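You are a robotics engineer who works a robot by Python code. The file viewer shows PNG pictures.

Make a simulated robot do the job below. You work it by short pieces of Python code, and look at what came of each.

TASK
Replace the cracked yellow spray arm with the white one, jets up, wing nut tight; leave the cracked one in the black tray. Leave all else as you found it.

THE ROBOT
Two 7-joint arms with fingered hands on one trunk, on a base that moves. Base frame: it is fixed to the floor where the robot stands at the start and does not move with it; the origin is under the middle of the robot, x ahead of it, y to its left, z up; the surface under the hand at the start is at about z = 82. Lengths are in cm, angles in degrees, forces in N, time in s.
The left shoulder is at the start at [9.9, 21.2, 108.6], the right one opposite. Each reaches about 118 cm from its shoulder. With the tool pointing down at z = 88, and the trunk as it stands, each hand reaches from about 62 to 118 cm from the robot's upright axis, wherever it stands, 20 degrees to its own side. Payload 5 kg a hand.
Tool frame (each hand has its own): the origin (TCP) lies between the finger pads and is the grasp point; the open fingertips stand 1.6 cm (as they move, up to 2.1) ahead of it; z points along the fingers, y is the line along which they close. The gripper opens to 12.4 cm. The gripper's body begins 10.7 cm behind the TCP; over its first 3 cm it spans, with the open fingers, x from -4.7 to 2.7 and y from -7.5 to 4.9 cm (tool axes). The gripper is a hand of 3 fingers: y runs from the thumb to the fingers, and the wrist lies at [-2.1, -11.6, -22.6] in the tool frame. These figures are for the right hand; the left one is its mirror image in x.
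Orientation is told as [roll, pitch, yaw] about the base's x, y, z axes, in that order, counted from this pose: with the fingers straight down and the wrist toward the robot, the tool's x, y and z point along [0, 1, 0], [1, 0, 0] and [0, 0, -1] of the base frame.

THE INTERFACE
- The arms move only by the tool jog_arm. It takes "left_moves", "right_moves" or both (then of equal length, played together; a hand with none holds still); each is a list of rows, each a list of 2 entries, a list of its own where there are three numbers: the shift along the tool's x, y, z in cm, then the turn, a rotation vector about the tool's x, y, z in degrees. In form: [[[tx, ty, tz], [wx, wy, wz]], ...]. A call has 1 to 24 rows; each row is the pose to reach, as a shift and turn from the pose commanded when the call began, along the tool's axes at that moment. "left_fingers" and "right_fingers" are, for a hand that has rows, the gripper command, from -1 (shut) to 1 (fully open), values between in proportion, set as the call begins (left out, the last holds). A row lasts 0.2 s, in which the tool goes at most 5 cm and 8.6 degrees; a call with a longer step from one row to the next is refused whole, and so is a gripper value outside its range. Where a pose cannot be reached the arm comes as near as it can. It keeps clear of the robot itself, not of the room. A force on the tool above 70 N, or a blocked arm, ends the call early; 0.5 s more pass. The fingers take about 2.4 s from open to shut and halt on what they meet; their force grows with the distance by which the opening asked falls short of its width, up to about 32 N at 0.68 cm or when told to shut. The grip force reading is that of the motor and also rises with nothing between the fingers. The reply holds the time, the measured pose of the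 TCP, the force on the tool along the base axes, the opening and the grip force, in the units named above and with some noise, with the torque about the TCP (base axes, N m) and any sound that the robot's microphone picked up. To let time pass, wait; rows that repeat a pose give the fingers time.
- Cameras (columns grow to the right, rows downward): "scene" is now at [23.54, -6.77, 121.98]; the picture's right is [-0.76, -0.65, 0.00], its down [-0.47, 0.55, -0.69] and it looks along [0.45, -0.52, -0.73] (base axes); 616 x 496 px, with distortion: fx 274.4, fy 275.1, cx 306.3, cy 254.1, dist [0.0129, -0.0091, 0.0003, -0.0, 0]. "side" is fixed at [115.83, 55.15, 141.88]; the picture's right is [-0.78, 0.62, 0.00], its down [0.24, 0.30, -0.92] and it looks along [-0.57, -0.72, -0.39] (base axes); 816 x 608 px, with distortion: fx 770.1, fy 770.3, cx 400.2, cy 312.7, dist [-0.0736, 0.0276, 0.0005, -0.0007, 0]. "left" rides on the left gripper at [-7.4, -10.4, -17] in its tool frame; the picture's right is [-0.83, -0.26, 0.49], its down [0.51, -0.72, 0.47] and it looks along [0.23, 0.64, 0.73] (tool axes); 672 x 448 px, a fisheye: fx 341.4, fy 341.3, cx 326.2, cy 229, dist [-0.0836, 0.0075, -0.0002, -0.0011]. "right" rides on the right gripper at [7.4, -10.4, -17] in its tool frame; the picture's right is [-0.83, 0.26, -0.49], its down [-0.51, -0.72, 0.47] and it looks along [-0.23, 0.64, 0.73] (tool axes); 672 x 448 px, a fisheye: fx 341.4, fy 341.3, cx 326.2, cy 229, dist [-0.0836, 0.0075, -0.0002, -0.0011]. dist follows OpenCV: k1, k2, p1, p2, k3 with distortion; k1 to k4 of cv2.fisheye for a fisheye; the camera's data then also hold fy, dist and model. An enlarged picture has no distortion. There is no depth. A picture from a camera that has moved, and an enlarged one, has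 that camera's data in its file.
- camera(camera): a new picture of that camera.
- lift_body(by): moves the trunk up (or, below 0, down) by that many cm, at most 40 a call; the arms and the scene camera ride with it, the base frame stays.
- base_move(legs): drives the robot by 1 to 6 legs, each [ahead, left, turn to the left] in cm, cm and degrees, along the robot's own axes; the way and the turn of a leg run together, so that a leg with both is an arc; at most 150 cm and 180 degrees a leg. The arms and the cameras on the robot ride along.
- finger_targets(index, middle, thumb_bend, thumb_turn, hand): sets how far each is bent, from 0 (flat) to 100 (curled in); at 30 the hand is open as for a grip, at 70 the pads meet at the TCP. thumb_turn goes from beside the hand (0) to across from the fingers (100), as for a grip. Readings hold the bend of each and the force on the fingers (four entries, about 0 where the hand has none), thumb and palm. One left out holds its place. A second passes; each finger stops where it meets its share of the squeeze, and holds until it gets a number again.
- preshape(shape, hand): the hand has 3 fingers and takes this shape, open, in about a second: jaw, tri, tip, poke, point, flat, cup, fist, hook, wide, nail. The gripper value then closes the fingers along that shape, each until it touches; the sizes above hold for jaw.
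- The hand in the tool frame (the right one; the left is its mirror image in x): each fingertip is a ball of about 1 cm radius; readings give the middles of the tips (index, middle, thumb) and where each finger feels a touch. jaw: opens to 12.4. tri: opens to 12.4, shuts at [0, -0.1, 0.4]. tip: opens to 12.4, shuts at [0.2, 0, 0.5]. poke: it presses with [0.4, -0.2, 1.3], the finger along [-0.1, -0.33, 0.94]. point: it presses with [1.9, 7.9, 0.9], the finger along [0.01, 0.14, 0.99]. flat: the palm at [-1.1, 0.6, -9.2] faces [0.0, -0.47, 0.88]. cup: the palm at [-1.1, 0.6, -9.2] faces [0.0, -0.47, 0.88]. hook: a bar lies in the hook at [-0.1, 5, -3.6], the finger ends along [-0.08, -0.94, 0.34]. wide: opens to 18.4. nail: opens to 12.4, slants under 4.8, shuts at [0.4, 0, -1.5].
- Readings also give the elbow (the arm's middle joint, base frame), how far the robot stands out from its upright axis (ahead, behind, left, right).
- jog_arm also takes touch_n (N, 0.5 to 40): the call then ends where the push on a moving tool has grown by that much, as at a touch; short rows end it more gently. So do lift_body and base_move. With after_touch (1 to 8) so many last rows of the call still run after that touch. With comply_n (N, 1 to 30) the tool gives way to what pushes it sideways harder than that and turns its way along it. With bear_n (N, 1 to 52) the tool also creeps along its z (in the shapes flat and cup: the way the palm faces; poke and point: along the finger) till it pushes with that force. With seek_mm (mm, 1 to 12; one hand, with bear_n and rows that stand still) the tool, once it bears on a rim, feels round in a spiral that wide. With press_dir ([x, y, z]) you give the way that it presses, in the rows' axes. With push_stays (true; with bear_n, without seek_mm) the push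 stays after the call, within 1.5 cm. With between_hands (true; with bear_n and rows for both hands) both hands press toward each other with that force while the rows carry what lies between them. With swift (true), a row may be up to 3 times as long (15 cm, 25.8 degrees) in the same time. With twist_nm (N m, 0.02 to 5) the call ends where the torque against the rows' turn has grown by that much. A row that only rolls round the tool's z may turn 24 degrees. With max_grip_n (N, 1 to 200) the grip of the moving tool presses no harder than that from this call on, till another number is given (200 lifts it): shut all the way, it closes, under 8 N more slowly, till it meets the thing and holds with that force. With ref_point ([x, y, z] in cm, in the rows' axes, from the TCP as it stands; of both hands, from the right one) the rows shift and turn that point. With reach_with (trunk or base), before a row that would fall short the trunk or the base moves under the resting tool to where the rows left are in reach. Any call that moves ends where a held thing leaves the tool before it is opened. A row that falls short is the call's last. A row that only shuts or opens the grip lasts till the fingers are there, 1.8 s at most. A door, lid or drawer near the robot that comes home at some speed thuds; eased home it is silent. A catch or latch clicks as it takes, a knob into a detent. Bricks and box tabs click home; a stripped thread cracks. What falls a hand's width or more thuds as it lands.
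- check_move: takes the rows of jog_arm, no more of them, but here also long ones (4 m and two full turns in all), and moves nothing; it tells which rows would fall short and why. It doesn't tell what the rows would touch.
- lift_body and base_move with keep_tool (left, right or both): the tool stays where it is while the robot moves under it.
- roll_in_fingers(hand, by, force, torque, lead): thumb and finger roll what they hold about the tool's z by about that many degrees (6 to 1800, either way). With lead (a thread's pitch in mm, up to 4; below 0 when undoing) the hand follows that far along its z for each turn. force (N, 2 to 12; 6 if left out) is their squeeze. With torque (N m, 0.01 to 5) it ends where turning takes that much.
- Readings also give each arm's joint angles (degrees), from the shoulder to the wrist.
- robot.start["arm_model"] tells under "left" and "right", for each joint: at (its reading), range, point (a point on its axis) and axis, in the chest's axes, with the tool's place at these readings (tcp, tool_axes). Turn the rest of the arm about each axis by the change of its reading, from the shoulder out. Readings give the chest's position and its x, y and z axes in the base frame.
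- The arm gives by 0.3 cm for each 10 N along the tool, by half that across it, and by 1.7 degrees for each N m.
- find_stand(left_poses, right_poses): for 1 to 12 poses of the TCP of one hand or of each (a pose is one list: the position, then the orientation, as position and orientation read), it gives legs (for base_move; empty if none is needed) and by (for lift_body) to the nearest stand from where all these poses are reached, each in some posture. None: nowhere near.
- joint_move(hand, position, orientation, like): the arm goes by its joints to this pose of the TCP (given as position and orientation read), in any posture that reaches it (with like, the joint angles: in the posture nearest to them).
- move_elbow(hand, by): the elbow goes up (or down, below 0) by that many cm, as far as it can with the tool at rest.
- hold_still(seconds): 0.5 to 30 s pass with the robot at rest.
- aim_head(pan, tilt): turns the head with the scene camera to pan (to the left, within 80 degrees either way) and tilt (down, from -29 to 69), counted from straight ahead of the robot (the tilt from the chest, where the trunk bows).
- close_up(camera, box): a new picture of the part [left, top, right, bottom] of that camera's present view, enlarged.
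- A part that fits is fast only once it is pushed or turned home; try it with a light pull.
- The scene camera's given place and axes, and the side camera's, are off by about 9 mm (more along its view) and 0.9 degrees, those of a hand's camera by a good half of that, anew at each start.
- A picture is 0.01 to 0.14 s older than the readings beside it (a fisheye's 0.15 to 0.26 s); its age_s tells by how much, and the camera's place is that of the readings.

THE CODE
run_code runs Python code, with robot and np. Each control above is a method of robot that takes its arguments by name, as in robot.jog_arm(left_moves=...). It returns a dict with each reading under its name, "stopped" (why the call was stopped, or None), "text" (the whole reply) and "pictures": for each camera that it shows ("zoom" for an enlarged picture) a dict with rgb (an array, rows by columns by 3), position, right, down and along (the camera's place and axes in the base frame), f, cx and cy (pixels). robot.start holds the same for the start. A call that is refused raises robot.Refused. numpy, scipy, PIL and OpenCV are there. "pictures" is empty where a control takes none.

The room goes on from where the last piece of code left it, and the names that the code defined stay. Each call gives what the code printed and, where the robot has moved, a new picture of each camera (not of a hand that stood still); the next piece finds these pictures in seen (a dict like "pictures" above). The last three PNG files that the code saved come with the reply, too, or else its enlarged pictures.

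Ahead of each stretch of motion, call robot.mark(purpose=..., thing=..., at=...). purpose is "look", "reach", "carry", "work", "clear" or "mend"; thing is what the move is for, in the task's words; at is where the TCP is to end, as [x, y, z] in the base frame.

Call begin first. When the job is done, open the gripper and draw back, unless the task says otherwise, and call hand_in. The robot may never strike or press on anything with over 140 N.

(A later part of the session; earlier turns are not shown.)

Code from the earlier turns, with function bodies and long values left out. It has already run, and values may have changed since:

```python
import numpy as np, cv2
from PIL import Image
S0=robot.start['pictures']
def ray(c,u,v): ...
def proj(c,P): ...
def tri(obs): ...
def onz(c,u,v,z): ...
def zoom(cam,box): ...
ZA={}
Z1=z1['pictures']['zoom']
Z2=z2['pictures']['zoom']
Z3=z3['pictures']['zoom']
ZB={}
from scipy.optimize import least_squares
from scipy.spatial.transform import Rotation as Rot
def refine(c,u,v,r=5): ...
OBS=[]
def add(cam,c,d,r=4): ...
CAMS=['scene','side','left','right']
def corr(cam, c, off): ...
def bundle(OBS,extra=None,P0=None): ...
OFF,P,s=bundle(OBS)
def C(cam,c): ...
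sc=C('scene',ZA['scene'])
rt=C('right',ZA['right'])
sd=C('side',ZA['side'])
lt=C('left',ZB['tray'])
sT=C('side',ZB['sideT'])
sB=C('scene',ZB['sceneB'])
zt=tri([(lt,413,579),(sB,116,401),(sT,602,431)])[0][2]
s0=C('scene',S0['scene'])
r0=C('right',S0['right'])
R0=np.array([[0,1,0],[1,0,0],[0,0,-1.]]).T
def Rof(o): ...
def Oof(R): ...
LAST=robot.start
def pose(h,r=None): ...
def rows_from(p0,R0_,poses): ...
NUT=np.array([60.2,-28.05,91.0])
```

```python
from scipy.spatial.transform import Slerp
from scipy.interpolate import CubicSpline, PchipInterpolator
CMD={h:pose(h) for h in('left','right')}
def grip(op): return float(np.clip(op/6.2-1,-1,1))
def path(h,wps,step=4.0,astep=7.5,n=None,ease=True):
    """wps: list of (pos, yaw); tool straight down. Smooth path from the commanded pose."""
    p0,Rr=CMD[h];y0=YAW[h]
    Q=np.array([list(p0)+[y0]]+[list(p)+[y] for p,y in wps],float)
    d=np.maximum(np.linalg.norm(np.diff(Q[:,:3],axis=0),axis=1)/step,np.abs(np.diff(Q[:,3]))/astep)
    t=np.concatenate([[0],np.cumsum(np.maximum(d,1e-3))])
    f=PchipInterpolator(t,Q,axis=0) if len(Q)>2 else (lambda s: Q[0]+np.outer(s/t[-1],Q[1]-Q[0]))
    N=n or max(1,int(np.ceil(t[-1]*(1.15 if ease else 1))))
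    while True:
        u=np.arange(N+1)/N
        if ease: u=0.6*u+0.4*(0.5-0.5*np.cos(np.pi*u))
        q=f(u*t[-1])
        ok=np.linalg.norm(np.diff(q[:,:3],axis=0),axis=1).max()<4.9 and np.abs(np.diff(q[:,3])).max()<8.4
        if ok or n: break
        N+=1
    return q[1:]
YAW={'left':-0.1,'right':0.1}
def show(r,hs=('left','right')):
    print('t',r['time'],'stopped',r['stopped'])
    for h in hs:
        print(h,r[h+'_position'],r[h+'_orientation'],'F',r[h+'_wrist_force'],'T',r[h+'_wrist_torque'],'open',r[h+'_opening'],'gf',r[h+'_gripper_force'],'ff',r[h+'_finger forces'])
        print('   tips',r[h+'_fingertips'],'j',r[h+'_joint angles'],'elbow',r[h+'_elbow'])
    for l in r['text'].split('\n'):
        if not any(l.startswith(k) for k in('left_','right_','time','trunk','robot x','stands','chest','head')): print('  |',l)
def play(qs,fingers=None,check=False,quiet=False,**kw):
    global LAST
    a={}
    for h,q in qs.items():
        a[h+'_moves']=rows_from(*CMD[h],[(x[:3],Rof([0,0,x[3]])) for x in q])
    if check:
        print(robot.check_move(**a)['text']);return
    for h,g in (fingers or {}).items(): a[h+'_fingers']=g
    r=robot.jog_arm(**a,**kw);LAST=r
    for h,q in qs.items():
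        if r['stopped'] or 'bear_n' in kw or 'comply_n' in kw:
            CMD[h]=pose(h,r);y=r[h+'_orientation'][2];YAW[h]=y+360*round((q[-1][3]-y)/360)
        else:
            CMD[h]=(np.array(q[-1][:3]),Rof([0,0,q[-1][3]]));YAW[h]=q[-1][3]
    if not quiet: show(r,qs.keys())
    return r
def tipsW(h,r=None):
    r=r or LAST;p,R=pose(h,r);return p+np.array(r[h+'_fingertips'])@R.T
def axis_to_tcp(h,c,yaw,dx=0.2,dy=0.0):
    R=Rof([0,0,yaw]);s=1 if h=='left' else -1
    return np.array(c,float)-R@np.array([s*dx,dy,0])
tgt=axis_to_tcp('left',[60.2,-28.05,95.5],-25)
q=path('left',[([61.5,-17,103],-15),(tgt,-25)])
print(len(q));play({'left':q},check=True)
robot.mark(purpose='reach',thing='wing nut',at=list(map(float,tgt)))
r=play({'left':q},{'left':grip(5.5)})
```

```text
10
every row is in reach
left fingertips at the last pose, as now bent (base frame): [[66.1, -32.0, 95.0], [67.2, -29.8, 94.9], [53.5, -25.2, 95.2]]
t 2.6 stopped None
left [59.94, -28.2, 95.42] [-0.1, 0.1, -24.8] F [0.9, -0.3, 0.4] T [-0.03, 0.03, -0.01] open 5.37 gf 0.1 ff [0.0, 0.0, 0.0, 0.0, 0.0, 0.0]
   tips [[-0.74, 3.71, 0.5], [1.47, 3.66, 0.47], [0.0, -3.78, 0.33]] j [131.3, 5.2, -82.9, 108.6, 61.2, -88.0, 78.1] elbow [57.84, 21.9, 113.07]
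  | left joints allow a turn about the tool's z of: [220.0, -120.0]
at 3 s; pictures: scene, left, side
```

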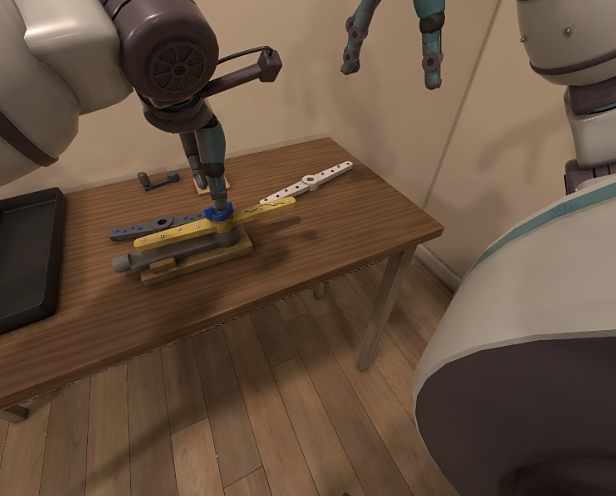

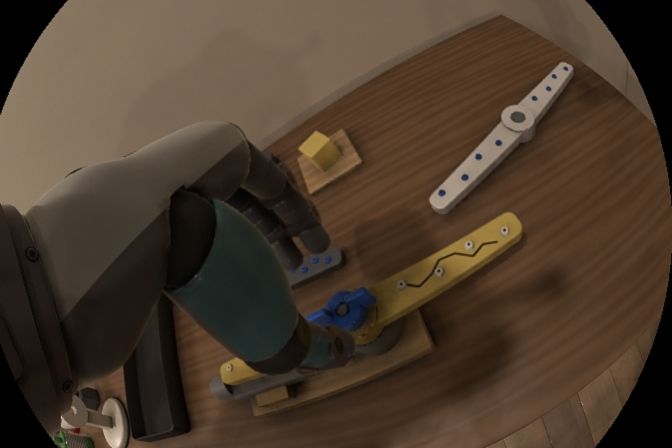

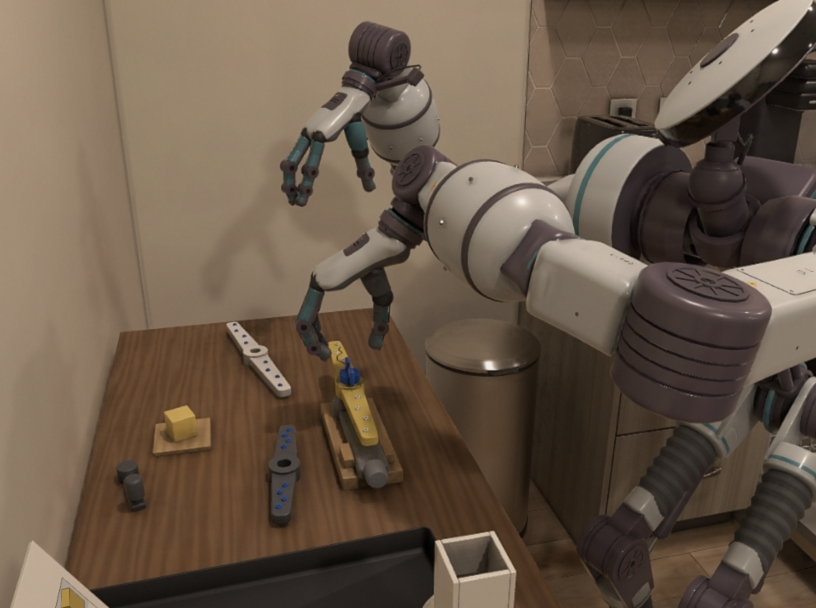

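```python
import matplotlib
def circ(c,P,r):
    q=np.array([c['right'],c['down'],c['along']])@(np.array(P)-c['position'])
    return r*c['f']/q[2]
def overlay(cam,c,balls=(),pts=(),lines=(),name=None):
    cc=C(cam,c);im=np.ascontiguousarray(c['rgb']).copy()
    for P_,rad in balls:
        o=np.array(cc['position']);d=np.array(P_)-o;D=np.linalg.norm(d);d/=D
        a=np.cross(d,[0,0,1]);a/=np.linalg.norm(a);b=np.cross(d,a)
        th=np.linspace(0,2*np.pi,40)
        uv=proj(cc,np.array(P_)+rad*(np.outer(np.cos(th),a)+np.outer(np.sin(th),b)))
        cv2.polylines(im,[np.round(uv*8).astype(np.int32)],True,(0,255,0),1,cv2.LINE_AA,3)
    for P_ in pts:
        u,v=proj(cc,P_)[0];cv2.drawMarker(im,(int(round(u)),int(round(v))),(255,0,0),cv2.MARKER_CROSS,9,1)
    for L in lines:
        uv=proj(cc,np.array(L));cv2.polylines(im,[np.round(uv*8).astype(np.int32)],False,(255,0,255),1,cv2.LINE_AA,3)
    if name: Image.fromarray(im).save(name)
    return im
def zoomat(cam,P_,half,base=None):
    c=robot.camera(camera=cam)['pictures'][cam]
    u,v=proj(C(cam,c),P_)[0];H,W=c['rgb'].shape[:2]
    return zoom(cam,[max(0,u-half),max(0,v-half),min(W-1,u+half),min(H-1,v+half)])
T=tipsW('left');print(T)
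ZC={}
for cam,half in [('side',60),('right',60),('left',110)]:
    ZC[cam]=zoomat(cam,[60.2,-28.05,93],half)
for cam in ZC:
    overlay(cam,ZC[cam],[(t,1.0) for t in T],[P[n] for n in P],name=f'o_{cam}.png')
```

```text
Traceback (most recent call last):
  File "code10", line 2, in <module>
    import matplotlib
ModuleNotFoundError: No module named 'matplotlib'
at 3 s; pictures: none, as the robot has not moved
```

```python
def overlay(cam,c,balls=(),pts=(),lines=(),name=None):
    cc=C(cam,c);im=np.ascontiguousarray(c['rgb']).copy()
    for P_,rad in balls:
        o=np.array(cc['position']);d=np.array(P_)-o;D=np.linalg.norm(d);d/=D
        a=np.cross(d,[0,0,1]);a/=np.linalg.norm(a);b=np.cross(d,a)
        th=np.linspace(0,2*np.pi,40)
        uv=proj(cc,np.array(P_)+rad*(np.outer(np.cos(th),a)+np.outer(np.sin(th),b)))
        cv2.polylines(im,[np.round(uv*8).astype(np.int32)],True,(0,255,0),1,cv2.LINE_AA,3)
    for P_ in pts:
        u,v=proj(cc,P_)[0]
        if abs(u)<5000 and abs(v)<5000: cv2.drawMarker(im,(int(round(u)),int(round(v))),(255,0,0),cv2.MARKER_CROSS,9,1)
    for L in lines:
        uv=proj(cc,np.array(L));cv2.polylines(im,[np.round(uv*8).astype(np.int32)],False,(255,0,255),1,cv2.LINE_AA,3)
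    if name: Image.fromarray(im).save(name)
    return im
def zoomat(cam,P_,half):
    c=robot.camera(camera=cam)['pictures'][cam]
    u,v=proj(C(cam,c),P_)[0];H,W=c['rgb'].shape[:2]
    return zoom(cam,[max(0,u-half),max(0,v-half),min(W-1,u+half),min(H-1,v+half)])
T=tipsW('left');print(T)
ZC={}
for cam,half in [('side',60),('right',60),('left',110)]:
    ZC[cam]=zoomat(cam,[60.2,-28.05,93],half)
for cam in ZC:
    overlay(cam,ZC[cam],[(t,1.0) for t in T],[P[n] for n in P],name=f'o_{cam}.png')
```

```text
[[ 63.   -30.43  94.91]
 [ 63.88 -28.4   94.94]
 [ 56.51 -26.61  95.1 ]]
at 3 s; pictures: o_side.png, o_right.png, o_left.png
```

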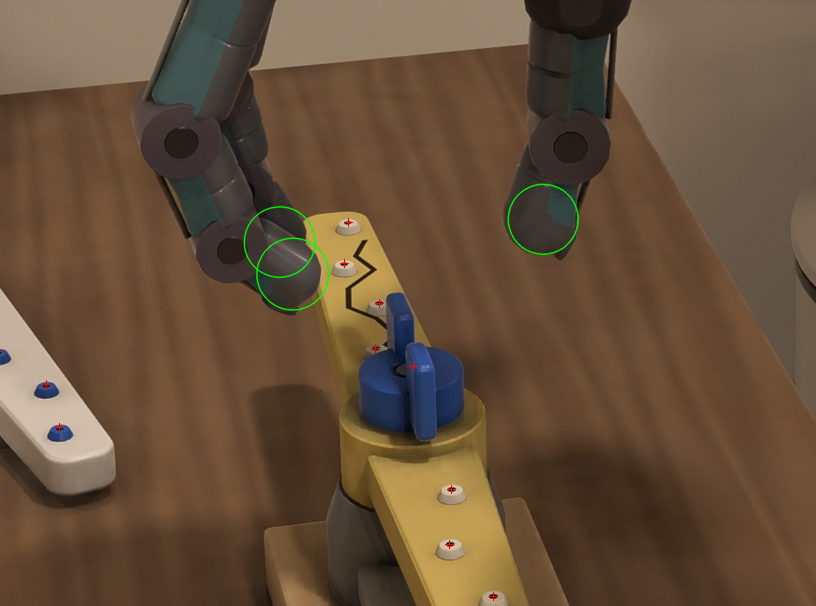

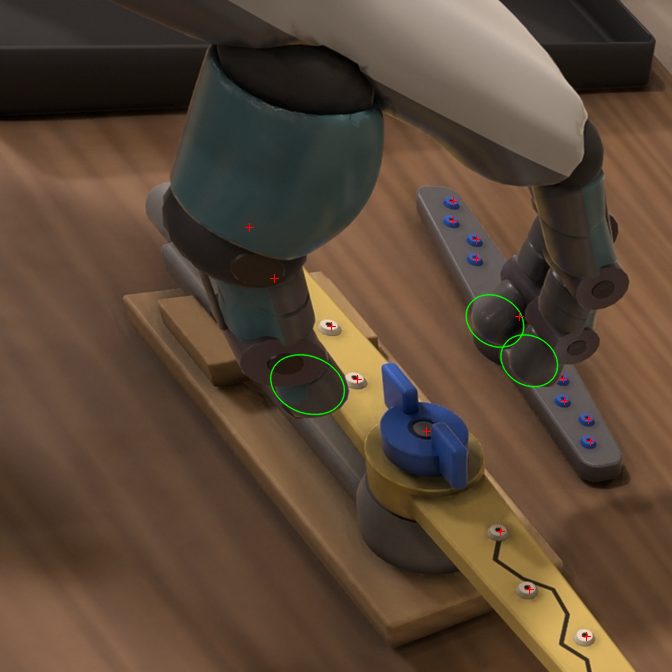

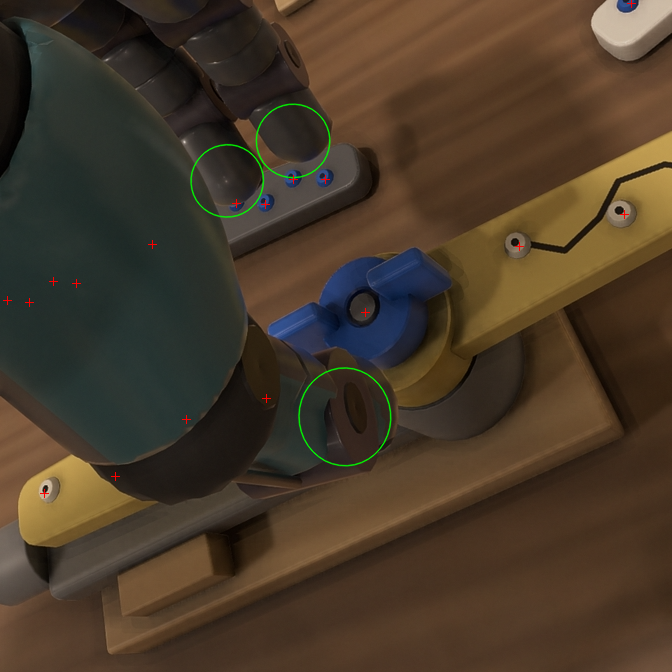

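```python
ZC['leftW']=zoom('left',[410,50,590,230])
cW=C('left',ZC['leftW'])
d={}
for n in ['W1','W2','W3','W4','W5','W6','W7','W8']:
    u,v=proj(cW,P[n])[0];d[n]=refine(ZC['leftW'],u,v,7);print(n,(u,v),d[n])
overlay('left',ZC['leftW'],pts=[P[n] for n in P],name='o1.png')
add('left',ZC['left'],dict(stud=(363,309),Y5=(515,241),Y6=(620,210),Y1=(46,489),G7=(292,177),G8=(324,176),W1=(626,2)))
```

```text
W1 (np.float64(68.59325221960844), np.float64(546.7809652163355)) (65.6655328798186, 544.3399740848721)
W2 (np.float64(121.65613374750953), np.float64(513.6431264495548)) (117.38706490348078, 510.86380908952736)
W3 (np.float64(157.62885598824042), np.float64(468.70495353624324)) (153.26063668519456, 466.0160687215766)
W4 (np.float64(212.91083665851747), np.float64(433.537862944455)) (208.19012029966862, 430.66179224895546)
W5 (np.float64(344.26746962473806), np.float64(304.71965074279)) (338.8188179482111, 301.3642748896356)
W6 (np.float64(405.1447447605781), np.float64(265.07123010880673)) (399.4210435298187, 261.47865507189096)
W7 (np.float64(440.76563130863053), np.float64(219.8993674228684)) (434.9606025785107, 216.0467213011251)
W8 (np.float64(504.53103049213314), np.float64(177.95144762810497)) (498.71335087364236, 173.78897659043378)
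at 3 s; pictures: o1.png
```

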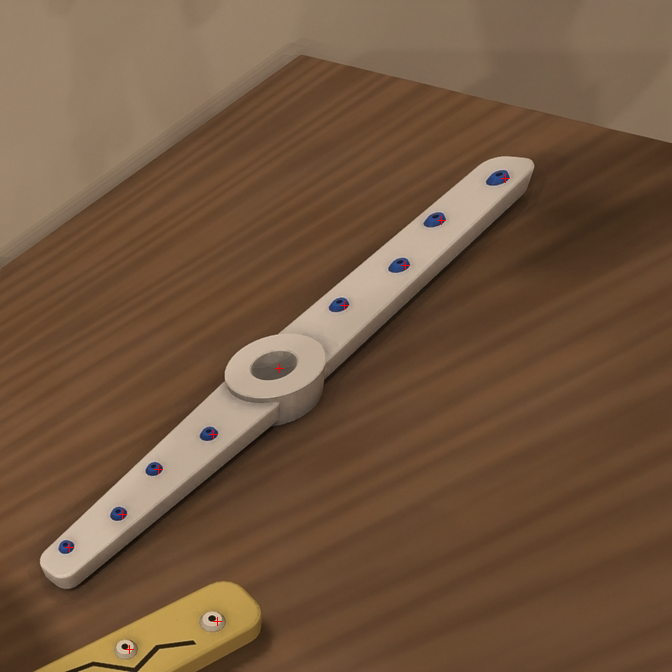

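```python
d['wh']=(274,365);d['Y8']=(211,618);d['Y7']=(125,646)
add('left',ZC['leftW'],d,3)
OFF,P,s=bundle(OBS,P0=P)
print(np.sqrt(np.mean(s.fun**2)))
for c in CAMS: print(c,OFF[c][:3],np.degrees(OFF[c][3:]))
for n in ['stud','wh','gh','Y1','Y8','W1','W8']: print(n,P[n])
print('Y centre',np.mean([P['Y%d'%i] for i in range(1,9)],0),'W centre',np.mean([P['W%d'%i] for i in range(1,9)],0))
for cam in ZC:
    if cam in CAMS: overlay(cam,ZC[cam],[(t,1.0) for t in T],[P[n] for n in P],name=f'o_{cam}.png')
```

```text
0.5266712025273534
scene [1.52 0.8  0.05] [0.72 0.42 0.64]
side [ 0.27 -0.63  0.85] [-0.16 -0.49  0.19]
left [ 0.2  -0.08 -0.36] [-1.1   0.18 -0.16]
right [ 0.19 -0.15  1.01] [ 0.18 -0.16  0.27]
stud [ 59.97 -28.25  91.08]
wh [ 61.07 -55.94  84.42]
gh [ 74.55 -22.83  84.38]
Y1 [ 65.87 -16.22  89.49]
Y8 [ 54.23 -40.36  89.52]
W1 [ 63.78 -42.74  84.32]
W8 [ 58.42 -69.21  84.33]
Y centre [ 60.06 -28.28  89.5 ] W centre [ 61.1  -55.97  84.33]
at 3 s; pictures: o_side.png, o_right.png, o_left.png
```

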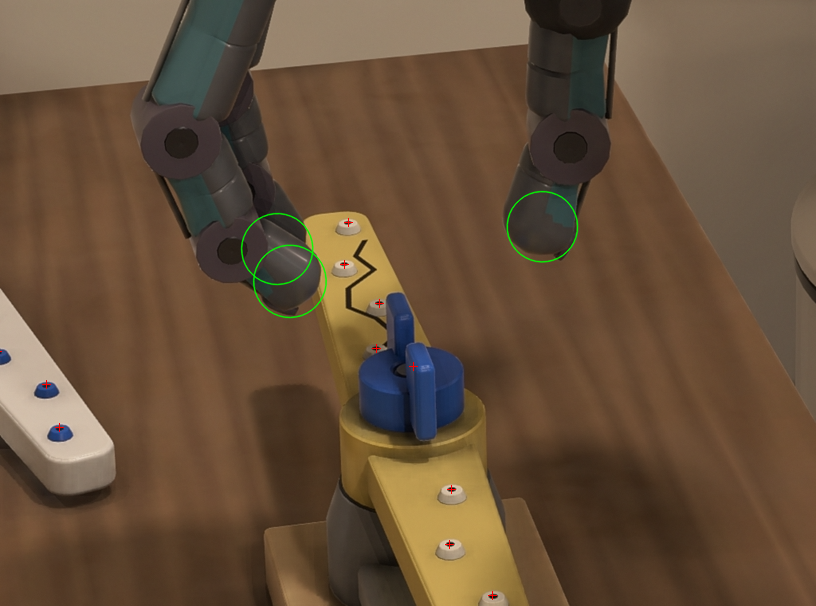

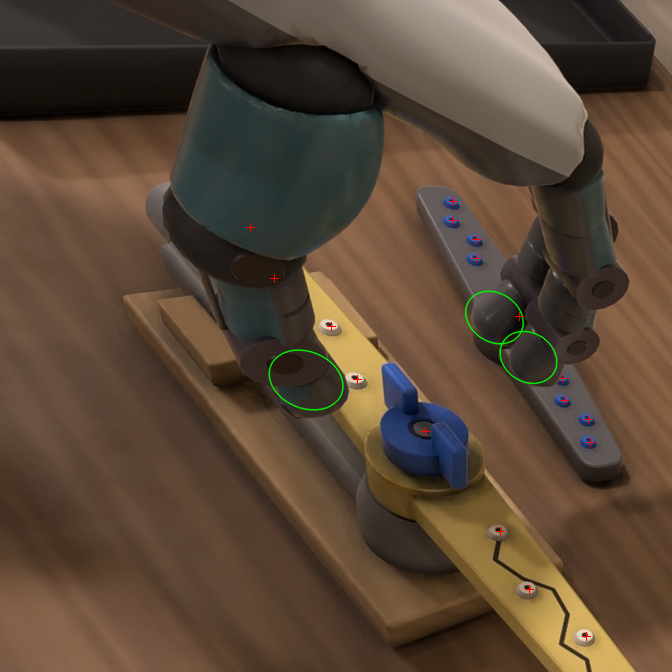

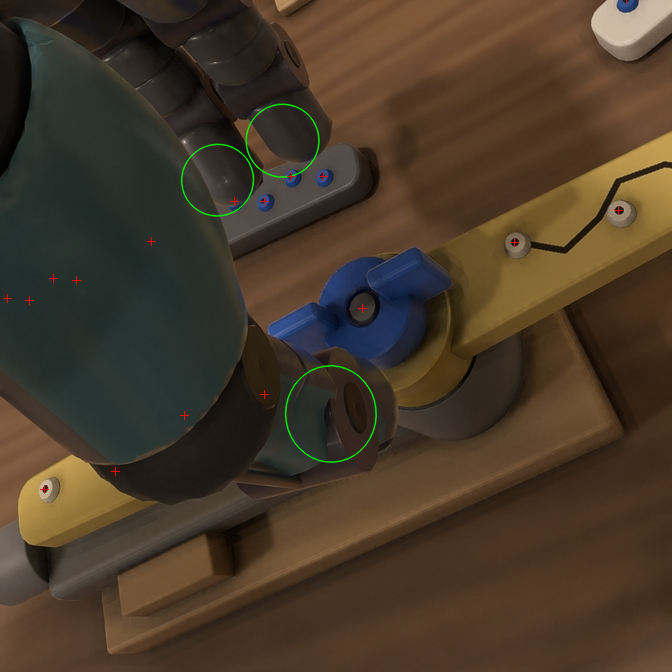

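```python
AX=np.array([60.1,-28.12])
def nutpose(yaw,z,dx=0.36,dy=0.07): return axis_to_tcp('left',[AX[0],AX[1],z],yaw,dx,dy)
tgt=nutpose(-25,91.25)
robot.mark(purpose='reach',thing='wing nut',at=list(map(float,tgt)))
q=path('left',[(tgt,-25)],step=1.0)
r=play({'left':q},{'left':grip(4.4)},touch_n=5)
if not r['stopped']:
    r=play({'left':np.array([list(tgt)+[-25]]*2)},{'left':-1},max_grip_n=25)
ZD={}
for cam,half in [('side',50),('right',50),('left',90)]:
    ZD[cam]=zoomat(cam,[60.2,-28.05,91],half)
```

```text
t 4.8 stopped None
left [59.7, -28.5, 90.96] [-0.2, 0.1, -24.8] F [-0.2, 0.3, -0.7] T [-0.01, 0.05, -0.03] open 4.28 gf 0.0 ff [0.1, 0.0, 0.0, 0.0, 0.0, 0.1]
   tips [[-0.8, 3.14, 0.48], [1.49, 3.23, 0.42], [-0.01, -3.31, 0.38]] j [129.0, 5.2, -86.0, 109.6, 57.6, -86.3, 80.0] elbow [57.58, 22.02, 110.86]
  | left joints allow a turn about the tool's z of: [230.0, -120.0]
t 6.7 stopped None
left [59.69, -28.53, 90.96] [-0.2, 0.1, -24.9] F [-0.2, -1.7, 0.8] T [-0.04, -0.03, -0.03] open 1.83 gf 17.4 ff [9.0, 10.3, 0.0, 0.1, 16.7, 0.0]
   tips [[-0.94, 1.76, 0.34], [1.6, 2.09, 0.52], [-0.12, -1.76, 0.32]] j [129.0, 5.2, -86.0, 109.6, 57.6, -86.3, 80.0] elbow [57.75, 21.75, 110.91]
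  | left joints allow a turn about the tool's z of: [230.0, -120.0]
at 7 s; pictures: scene, left, side, 035_zoom.png, 037_zoom.png, 039_zoom.png
```

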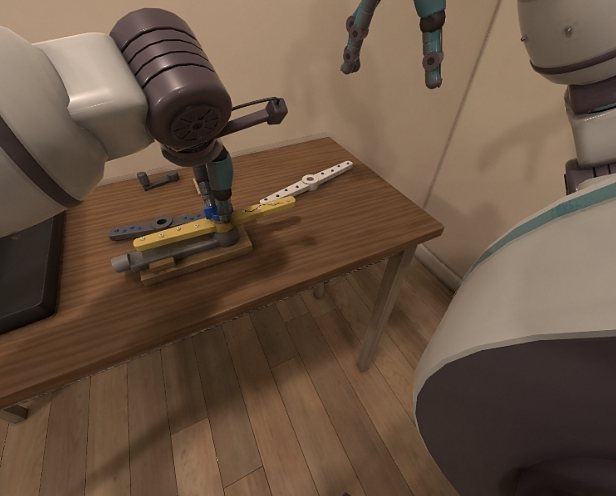

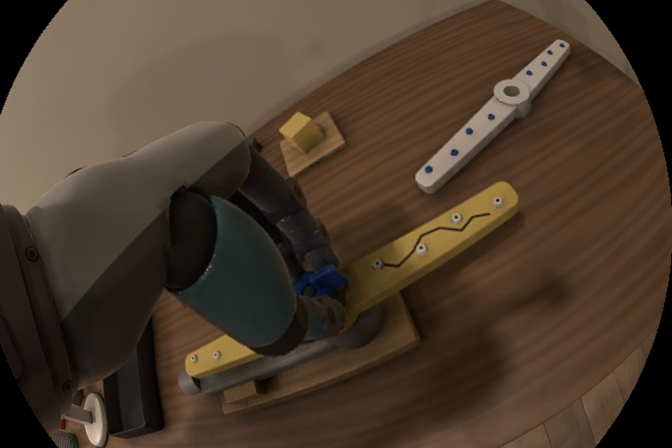

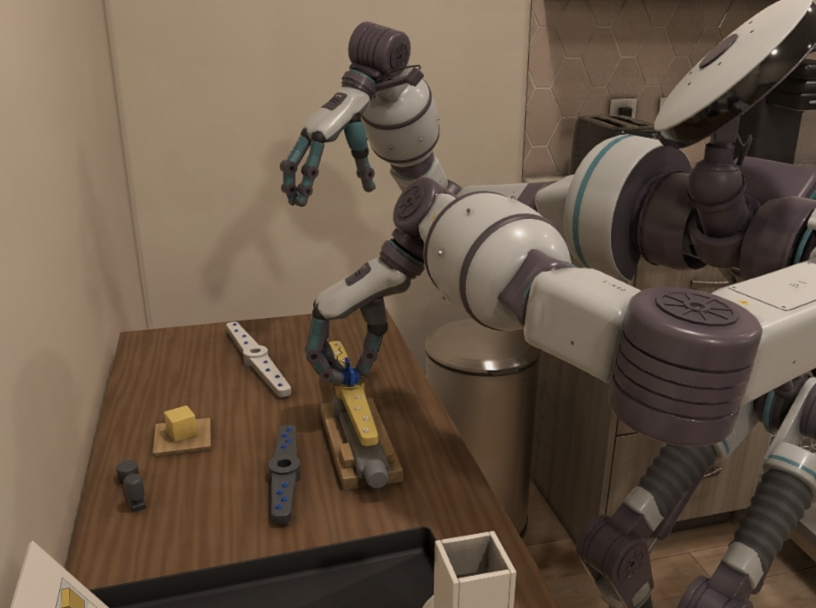

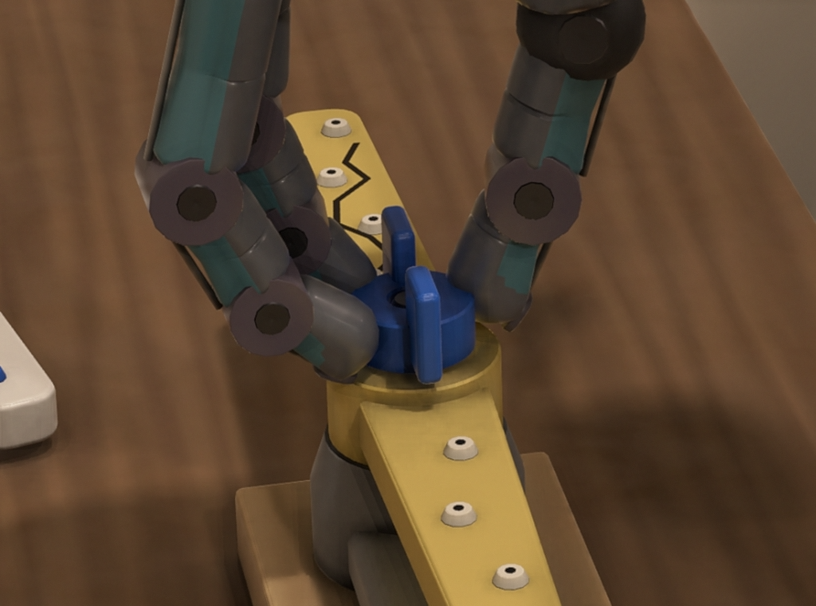

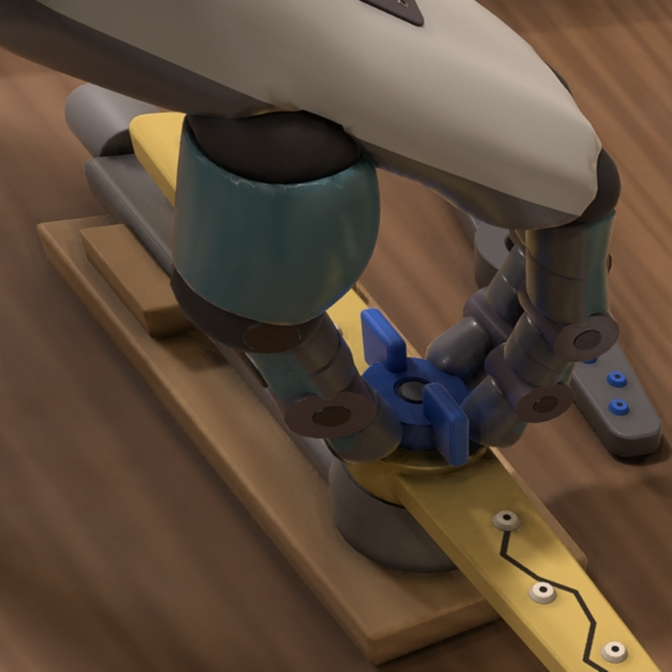

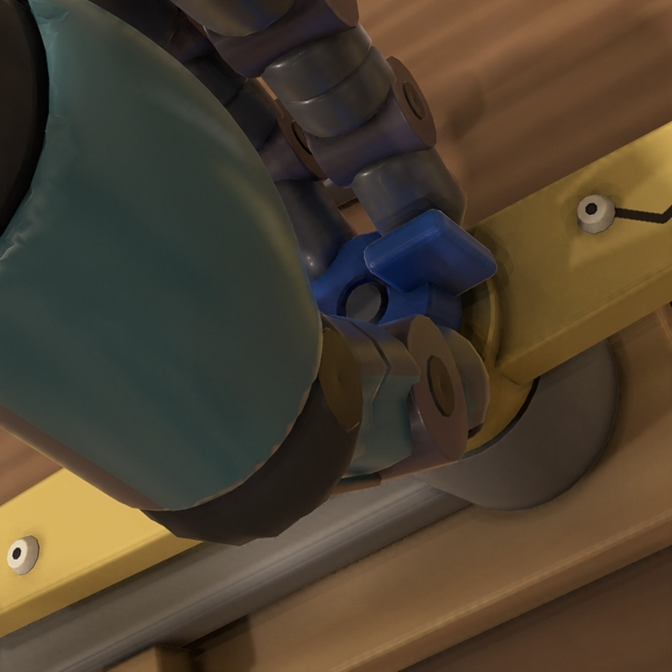

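```python
def sync(h,r=None):
    r=r or LAST
    p=np.array(r[h+'_position'],float);y=r[h+'_orientation'][2];y=y+360*round((YAW[h]-y)/360)
    CMD[h]=(p,Rof([0,0,y]));YAW[h]=y
def turn(h,dyaw,dz=0.0,n=None,ref=(0.52,0.22,0),fingers=None,tail=0,ease=True,**kw):
    """turn about the vertical through the ref point (tool frame); dz up"""
    global LAST
    n=n or int(np.ceil(abs(dyaw)/6.6))
    u=np.arange(1,n+1)/n
    if ease: u=0.6*u+0.4*(0.5-0.5*np.cos(np.pi*u))
    u=np.concatenate([u,[1]*tail])
    rows=[[[0,0,float(-dz*x)],[0,0,float(-dyaw*x)]] for x in u]
    a={h+'_moves':rows}
    if fingers is not None: a[h+'_fingers']=fingers
    r=robot.jog_arm(**a,ref_point=list(ref),**kw);LAST=r
    YAW[h]+=dyaw;sync(h,r);show(r,[h])
    p,R=pose(h,r);print('   axis',p+R@np.array(ref))
    return r
sync('left')
robot.mark(purpose='work',thing='wing nut',at=[59.8,-28.6,91.0])
r=turn('left',24,0.0,n=6,twist_nm=1.0,max_grip_n=32)
for cam,half in [('side',80),('right',60)]:
    ZD[cam]=zoomat(cam,[60.2,-28.05,89],half)
    overlay(cam,ZD[cam],pts=[P[n] for n in P],name=f'o_{cam}.png')
```

```text
t 8.3 stopped None
left [59.94, -28.77, 90.97] [-0.3, -0.1, -1.6] F [0.1, -6.0, -0.8] T [-0.03, -0.07, -0.3] open 1.65 gf 31.9 ff [18.4, 16.3, 0.0, 0.1, 28.5, 0.0]
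   tips [[-1.05, 1.42, 0.41], [1.52, 2.36, 0.5], [0.32, -1.77, 0.28]] j [130.3, -0.5, -87.5, 106.0, 58.3, -99.7, 101.6] elbow [57.73, 16.78, 112.39]
  | left joints allow a turn about the tool's z of: [250.0, -90.0]
   axis [ 60.17 -28.26  90.97]
at 8 s; pictures: scene, left, side, o_side.png, o_right.png
```

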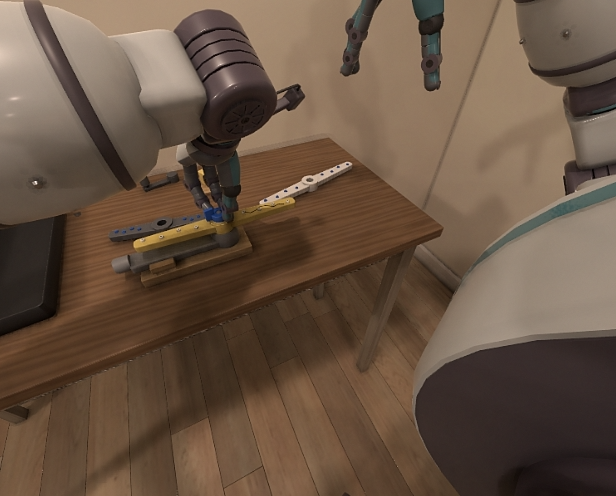

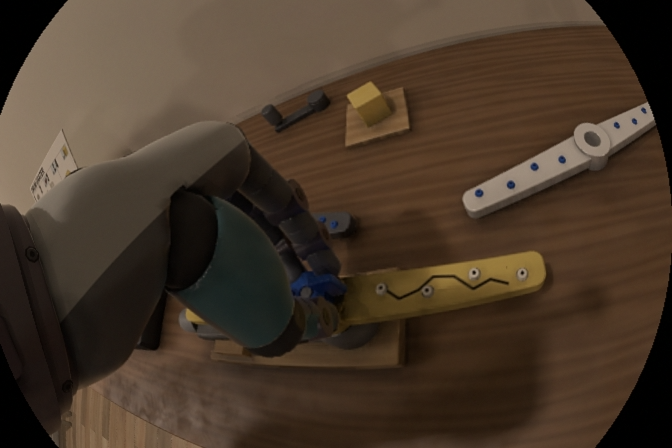

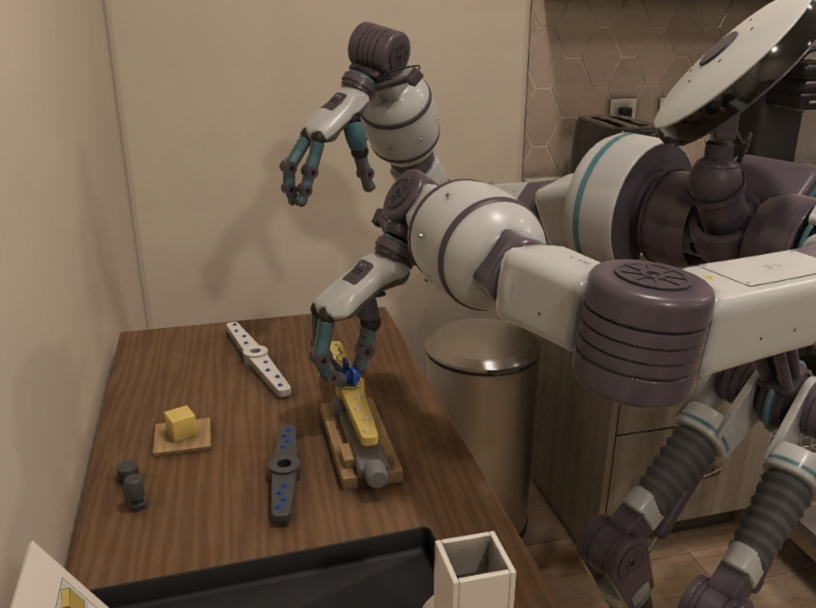

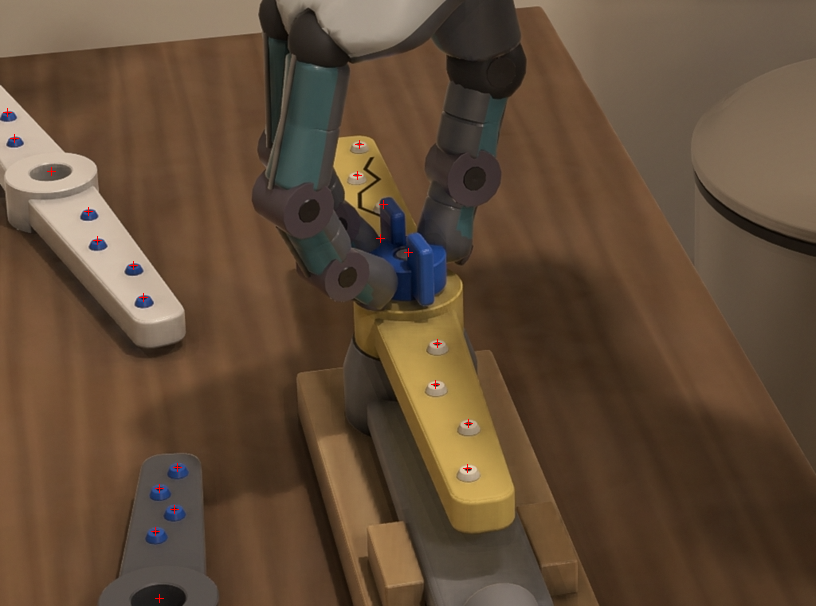

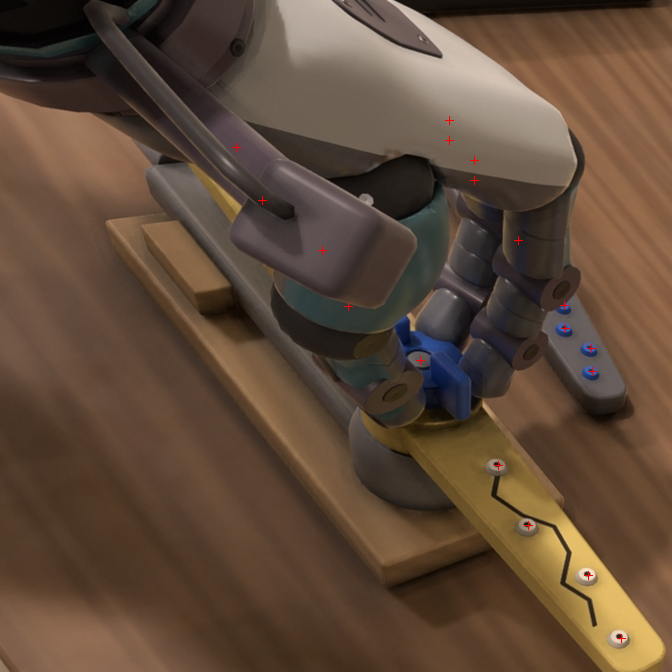

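```python
r=turn('left',54,0.04,twist_nm=1.0,ref=(0.45,0.15,0),tail=1)
for cam,half in [('side',50),('left',90)]:
    ZD[cam]=zoomat(cam,[60.2,-28.05,91],half)
```

```text
t 10.5 stopped None
left [60.68, -28.59, 91.14] [-0.3, -0.1, 53.3] F [6.7, -3.6, 0.0] T [0.04, -0.01, -0.05] open 1.57 gf 32.1 ff [22.1, 19.6, 0.0, 0.0, 26.4, 0.0]
   tips [[-0.93, 1.54, 0.45], [1.55, 2.09, 0.59], [-0.54, -1.62, 0.3]] j [140.2, -12.4, -96.0, 87.6, 85.4, -114.2, 148.9] elbow [54.81, 7.43, 119.14]
  | left joints allow a turn about the tool's z of: [300.0, -30.0]
   axis [ 60.41 -28.2   91.14]
at 10 s; pictures: scene, left, side, 049_zoom.png, 051_zoom.png
```

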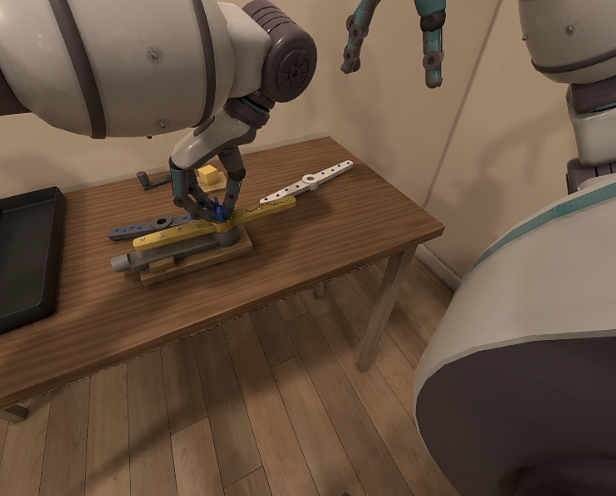

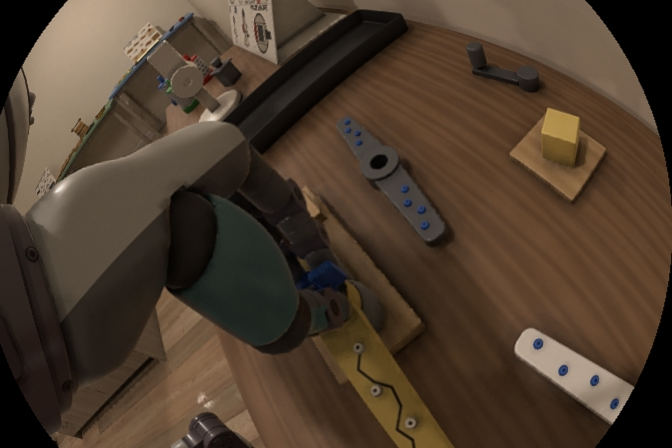

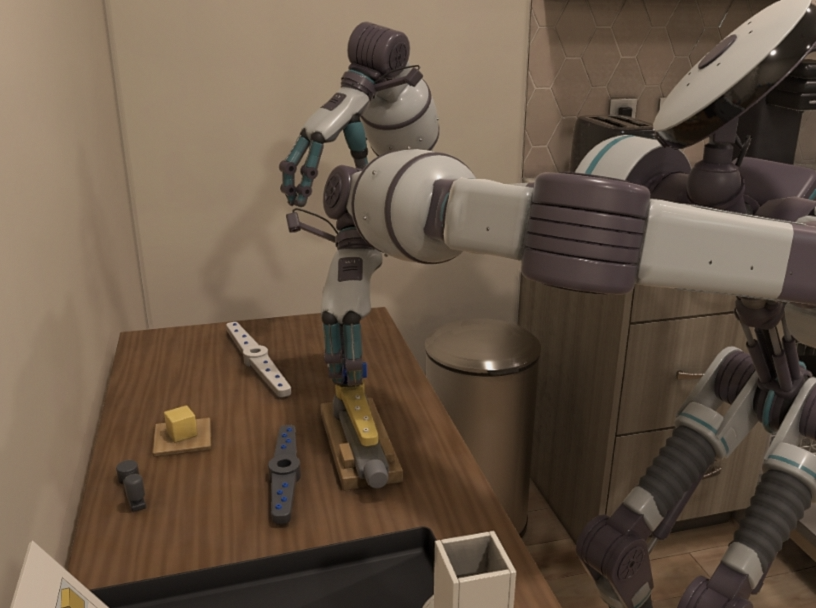

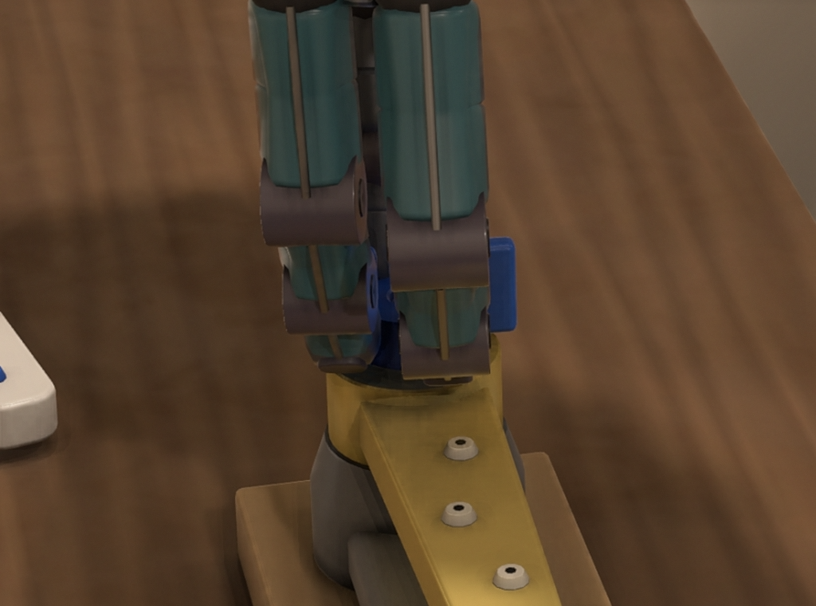

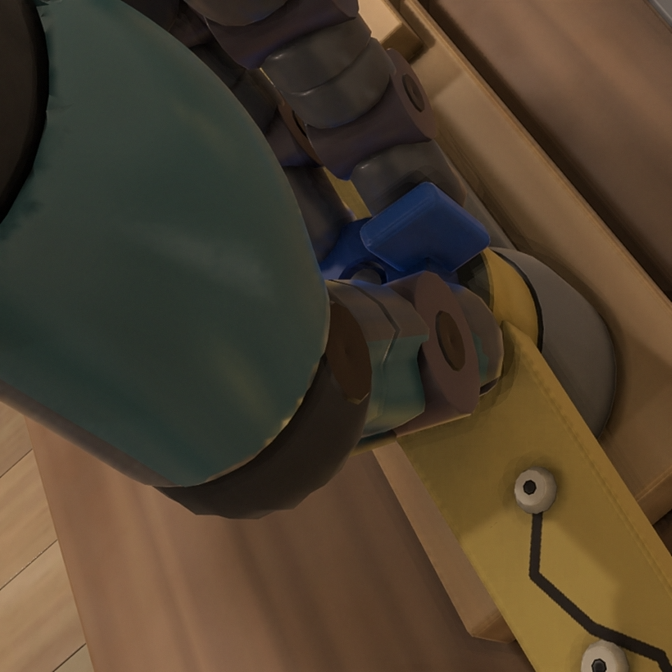

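```python
cz=zoom('left',[230,200,450,420])
overlay('left',cz,[(t,0.9) for t in tipsW('left')],pts=[P[n] for n in P],name='o_left.png')
cz2=zoom('left',[300,90,620,410])
overlay('left',cz2,pts=[P[n] for n in P],name='o_left2.png')
cs=zoomat('scene',[60.2,-28.05,91],35)
overlay('scene',cs,[(t,0.9) for t in tipsW('left')],pts=[P[n] for n in P],name='o_scene.png')
print(LAST['text'])
```

```text
time: 10.5
left_position: [60.68, -28.59, 91.14]
left_orientation: [-0.3, -0.1, 53.3]
left_wrist_force: [6.7, -3.6, 0.0]
left_wrist_torque: [0.04, -0.01, -0.05]
left_opening: 1.57
left_gripper_force: 32.1
left_shape: jaw
left_bend: [68.0, 63.0, 66.0, 100.0]
left_finger forces: [22.1, 19.6, 0.0, 0.0, 26.4, 0.0]
left_fingertips: [[-0.93, 1.54, 0.45], [1.55, 2.09, 0.59], [-0.54, -1.62, 0.3]]
left_touch: [[-0.3, 1.22, 0.38], [1.25, 1.5, 0.48], [-0.13, -0.94, 0.34]]
left_joint angles: [140.2, -12.4, -96.0, 87.6, 85.4, -114.2, 148.9]
left_elbow: [54.81, 7.43, 119.14]
right_position: [44.75, -54.15, 109.8]
right_orientation: [0.0, 0.2, 0.1]
right_wrist_force: [0.0, -0.4, 0.4]
right_wrist_torque: [-0.03, 0.01, 0.01]
right_opening: 12.36
right_gripper_force: 0.0
right_shape: jaw
right_bend: [30.0, 30.0, 30.0, 97.0]
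right_finger forces: [0.0, 0.1, 0.0, 0.0, 0.0, 0.1]
right_fingertips: [[0.86, 7.1, 0.36], [-1.52, 7.19, 0.59], [0.01, -7.22, 0.19]]
right_joint angles: [23.2, 72.6, 65.8, 125.8, 89.2, -108.1, 20.7]
right_elbow: [8.61, -67.83, 96.99]
left joints allow a turn about the tool's z of: [300.0, -30.0]
trunk travel left (down, up): [-27.5, 28.8]
robot x, y, heading: [0.14, -0.12, 0.3]
stands out: [65.8, 29.7, 29.0, 75.8]
chest position: [8.43, 0.02, 109.44]
chest axes: [[0.8055, 0.0003, -0.5926], [0.0, 1.0, 0.0005], [0.5926, -0.0004, 0.8055]]
head pan, tilt: [-49.7, 46.6]
at 10 s; pictures: o_left.png, o_left2.png, o_scene.png
```

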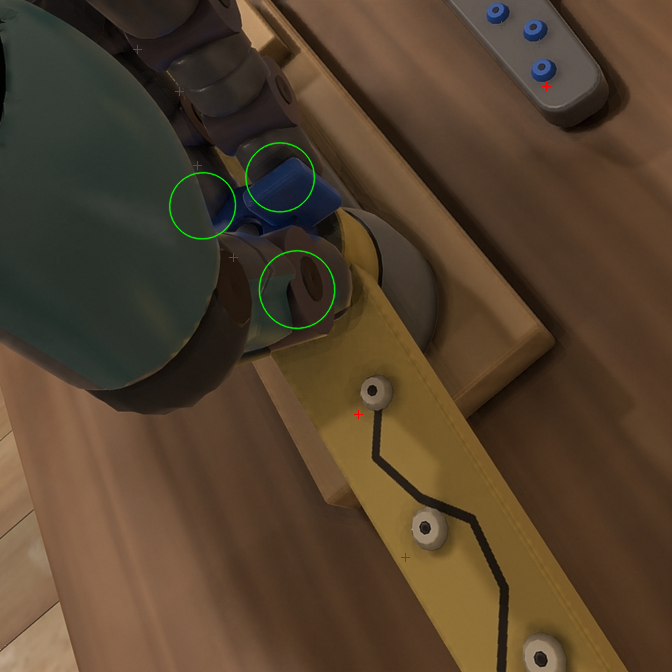

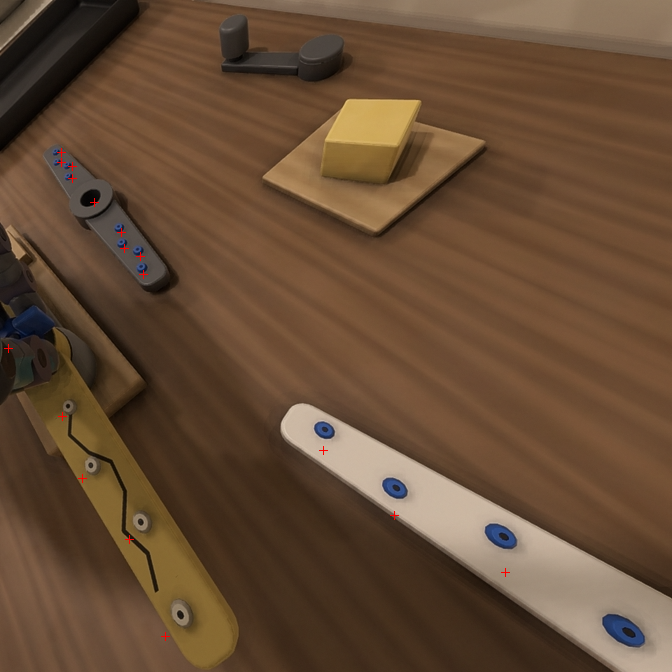

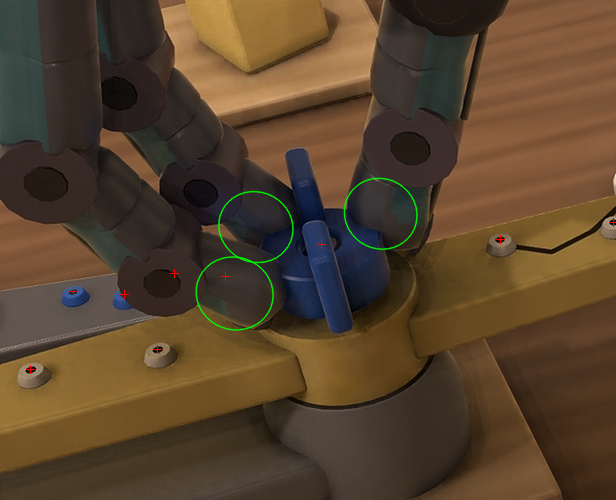

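```python
add('left',cz,dict(Y5=(372,390),Y6=(425,527),Y7=(541,659),G8=(542,67),G7=(534,28),G6=(496,11)))
add('left',cz2,dict(Y8=(180,614),W1=(325,430),W2=(396,488),W3=(504,537),W4=(628,632),gh=(91,198),G1=(55,151)),3)
def bundle2(OBS,P0,groups):
    names=sorted({o[2] for o in OBS})
    G=sorted(set(groups.values()));ng=len(G)
    def unpack(x):
        off={c:x[6*i:6*i+6] for i,c in enumerate(CAMS)}
        g={k:x[24+6*i:30+6*i] for i,k in enumerate(G)}
        b=24+6*ng
        return off,g,{n:x[b+3*i:b+3*i+3] for i,n in enumerate(names)}
    def res(x):
        off,g,P=unpack(x);r=[];cache={}
        for cam,c,n,u,v in OBS:
            if id(c) not in cache:
                o2=dict(off)
                if id(c) in groups: o2[cam]=off[cam]+g[groups[id(c)]]
                cache[id(c)]=corr(cam,c,o2)
            cc=cache[id(c)]
            q=np.array([cc['right'],cc['down'],cc['along']])@(P[n]-cc['position'])
            e=np.array([q[0]/q[2]*c['f']+c['cx']-u,q[1]/q[2]*c['f']+c['cy']-v])
            r+=list(e/c['f']*q[2]/0.04)
        for cam in CAMS:
            s=1 if cam in('scene','side') else 0.55
            r+=list(off[cam][:3]/(np.array([.5,.5,.8])*s))+list(off[cam][3:]/(np.radians(.6)*s))
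        for k in G: r+=list(g[k][:3]/0.1)+list(g[k][3:]/np.radians(0.15))
        for pre in 'YWG':
            zs=np.array([P[n][2] for n in names if n[0]==pre and n[1].isdigit() and len(n)==2])
            r+=list((zs-zs.mean())/0.04)
        r.append((P['wh'][2]-P['gh'][2])/0.05)
        return np.array(r)
    x0=np.concatenate([np.zeros(24+6*ng)]+[P0[n] for n in names])
    s=least_squares(res,x0,loss='soft_l1',f_scale=2.)
    return (*unpack(s.x),s)
GR={id(ZB['left1']):'l0',id(ZC['left']):'l1',id(ZC['leftW']):'l1',id(cz):'l2',id(cz2):'l2'}
OFF,g,P,s=bundle2(OBS,P,GR)
print(np.sqrt(np.mean(s.fun**2)))
for c in CAMS: print(c,OFF[c][:3],np.degrees(OFF[c][3:]))
for k in g: print(k,g[k][:3],np.degrees(g[k][3:]))
for n in ['stud','wh','gh','Y1','Y8','W1','W8']: print(n,P[n])
overlay('left',cz,[(t,0.9) for t in tipsW('left')],pts=[P[n] for n in P],name='o_left.png')
overlay('scene',cs,[(t,0.9) for t in tipsW('left')],pts=[P[n] for n in P],name='o_scene.png')
overlay('side',ZC['side'],[(t,0.9) for t in T],[P[n] for n in P],name=f'o_side.png')
```

```text
0.922298531817505
scene [ 1.2   0.91 -0.16] [0.61 0.21 0.65]
side [ 0.15 -0.41  0.29] [-0.16 -0.37  0.06]
left [-0.28  0.1  -0.26] [-0.91  0.14  0.06]
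right [-0.14 -0.42  1.21] [ 0.36 -0.33  0.39]
l0 [-0.05 -0.04  0.06] [-0.14 -0.13 -0.25]
l1 [0.04 0.02 0.02] [-0.37 -0.09 -0.09]
l2 [-0.03  0.03 -0.09] [0.44 0.39 1.66]
stud [ 60.23 -27.72  91.06]
wh [ 61.3  -55.33  84.39]
gh [ 74.84 -22.25  84.38]
Y1 [ 66.15 -15.64  89.49]
Y8 [ 54.46 -39.85  89.49]
W1 [ 64.03 -42.18  84.28]
W8 [ 58.66 -68.55  84.28]
at 10 s; pictures: o_left.png, o_scene.png, o_side.png
```

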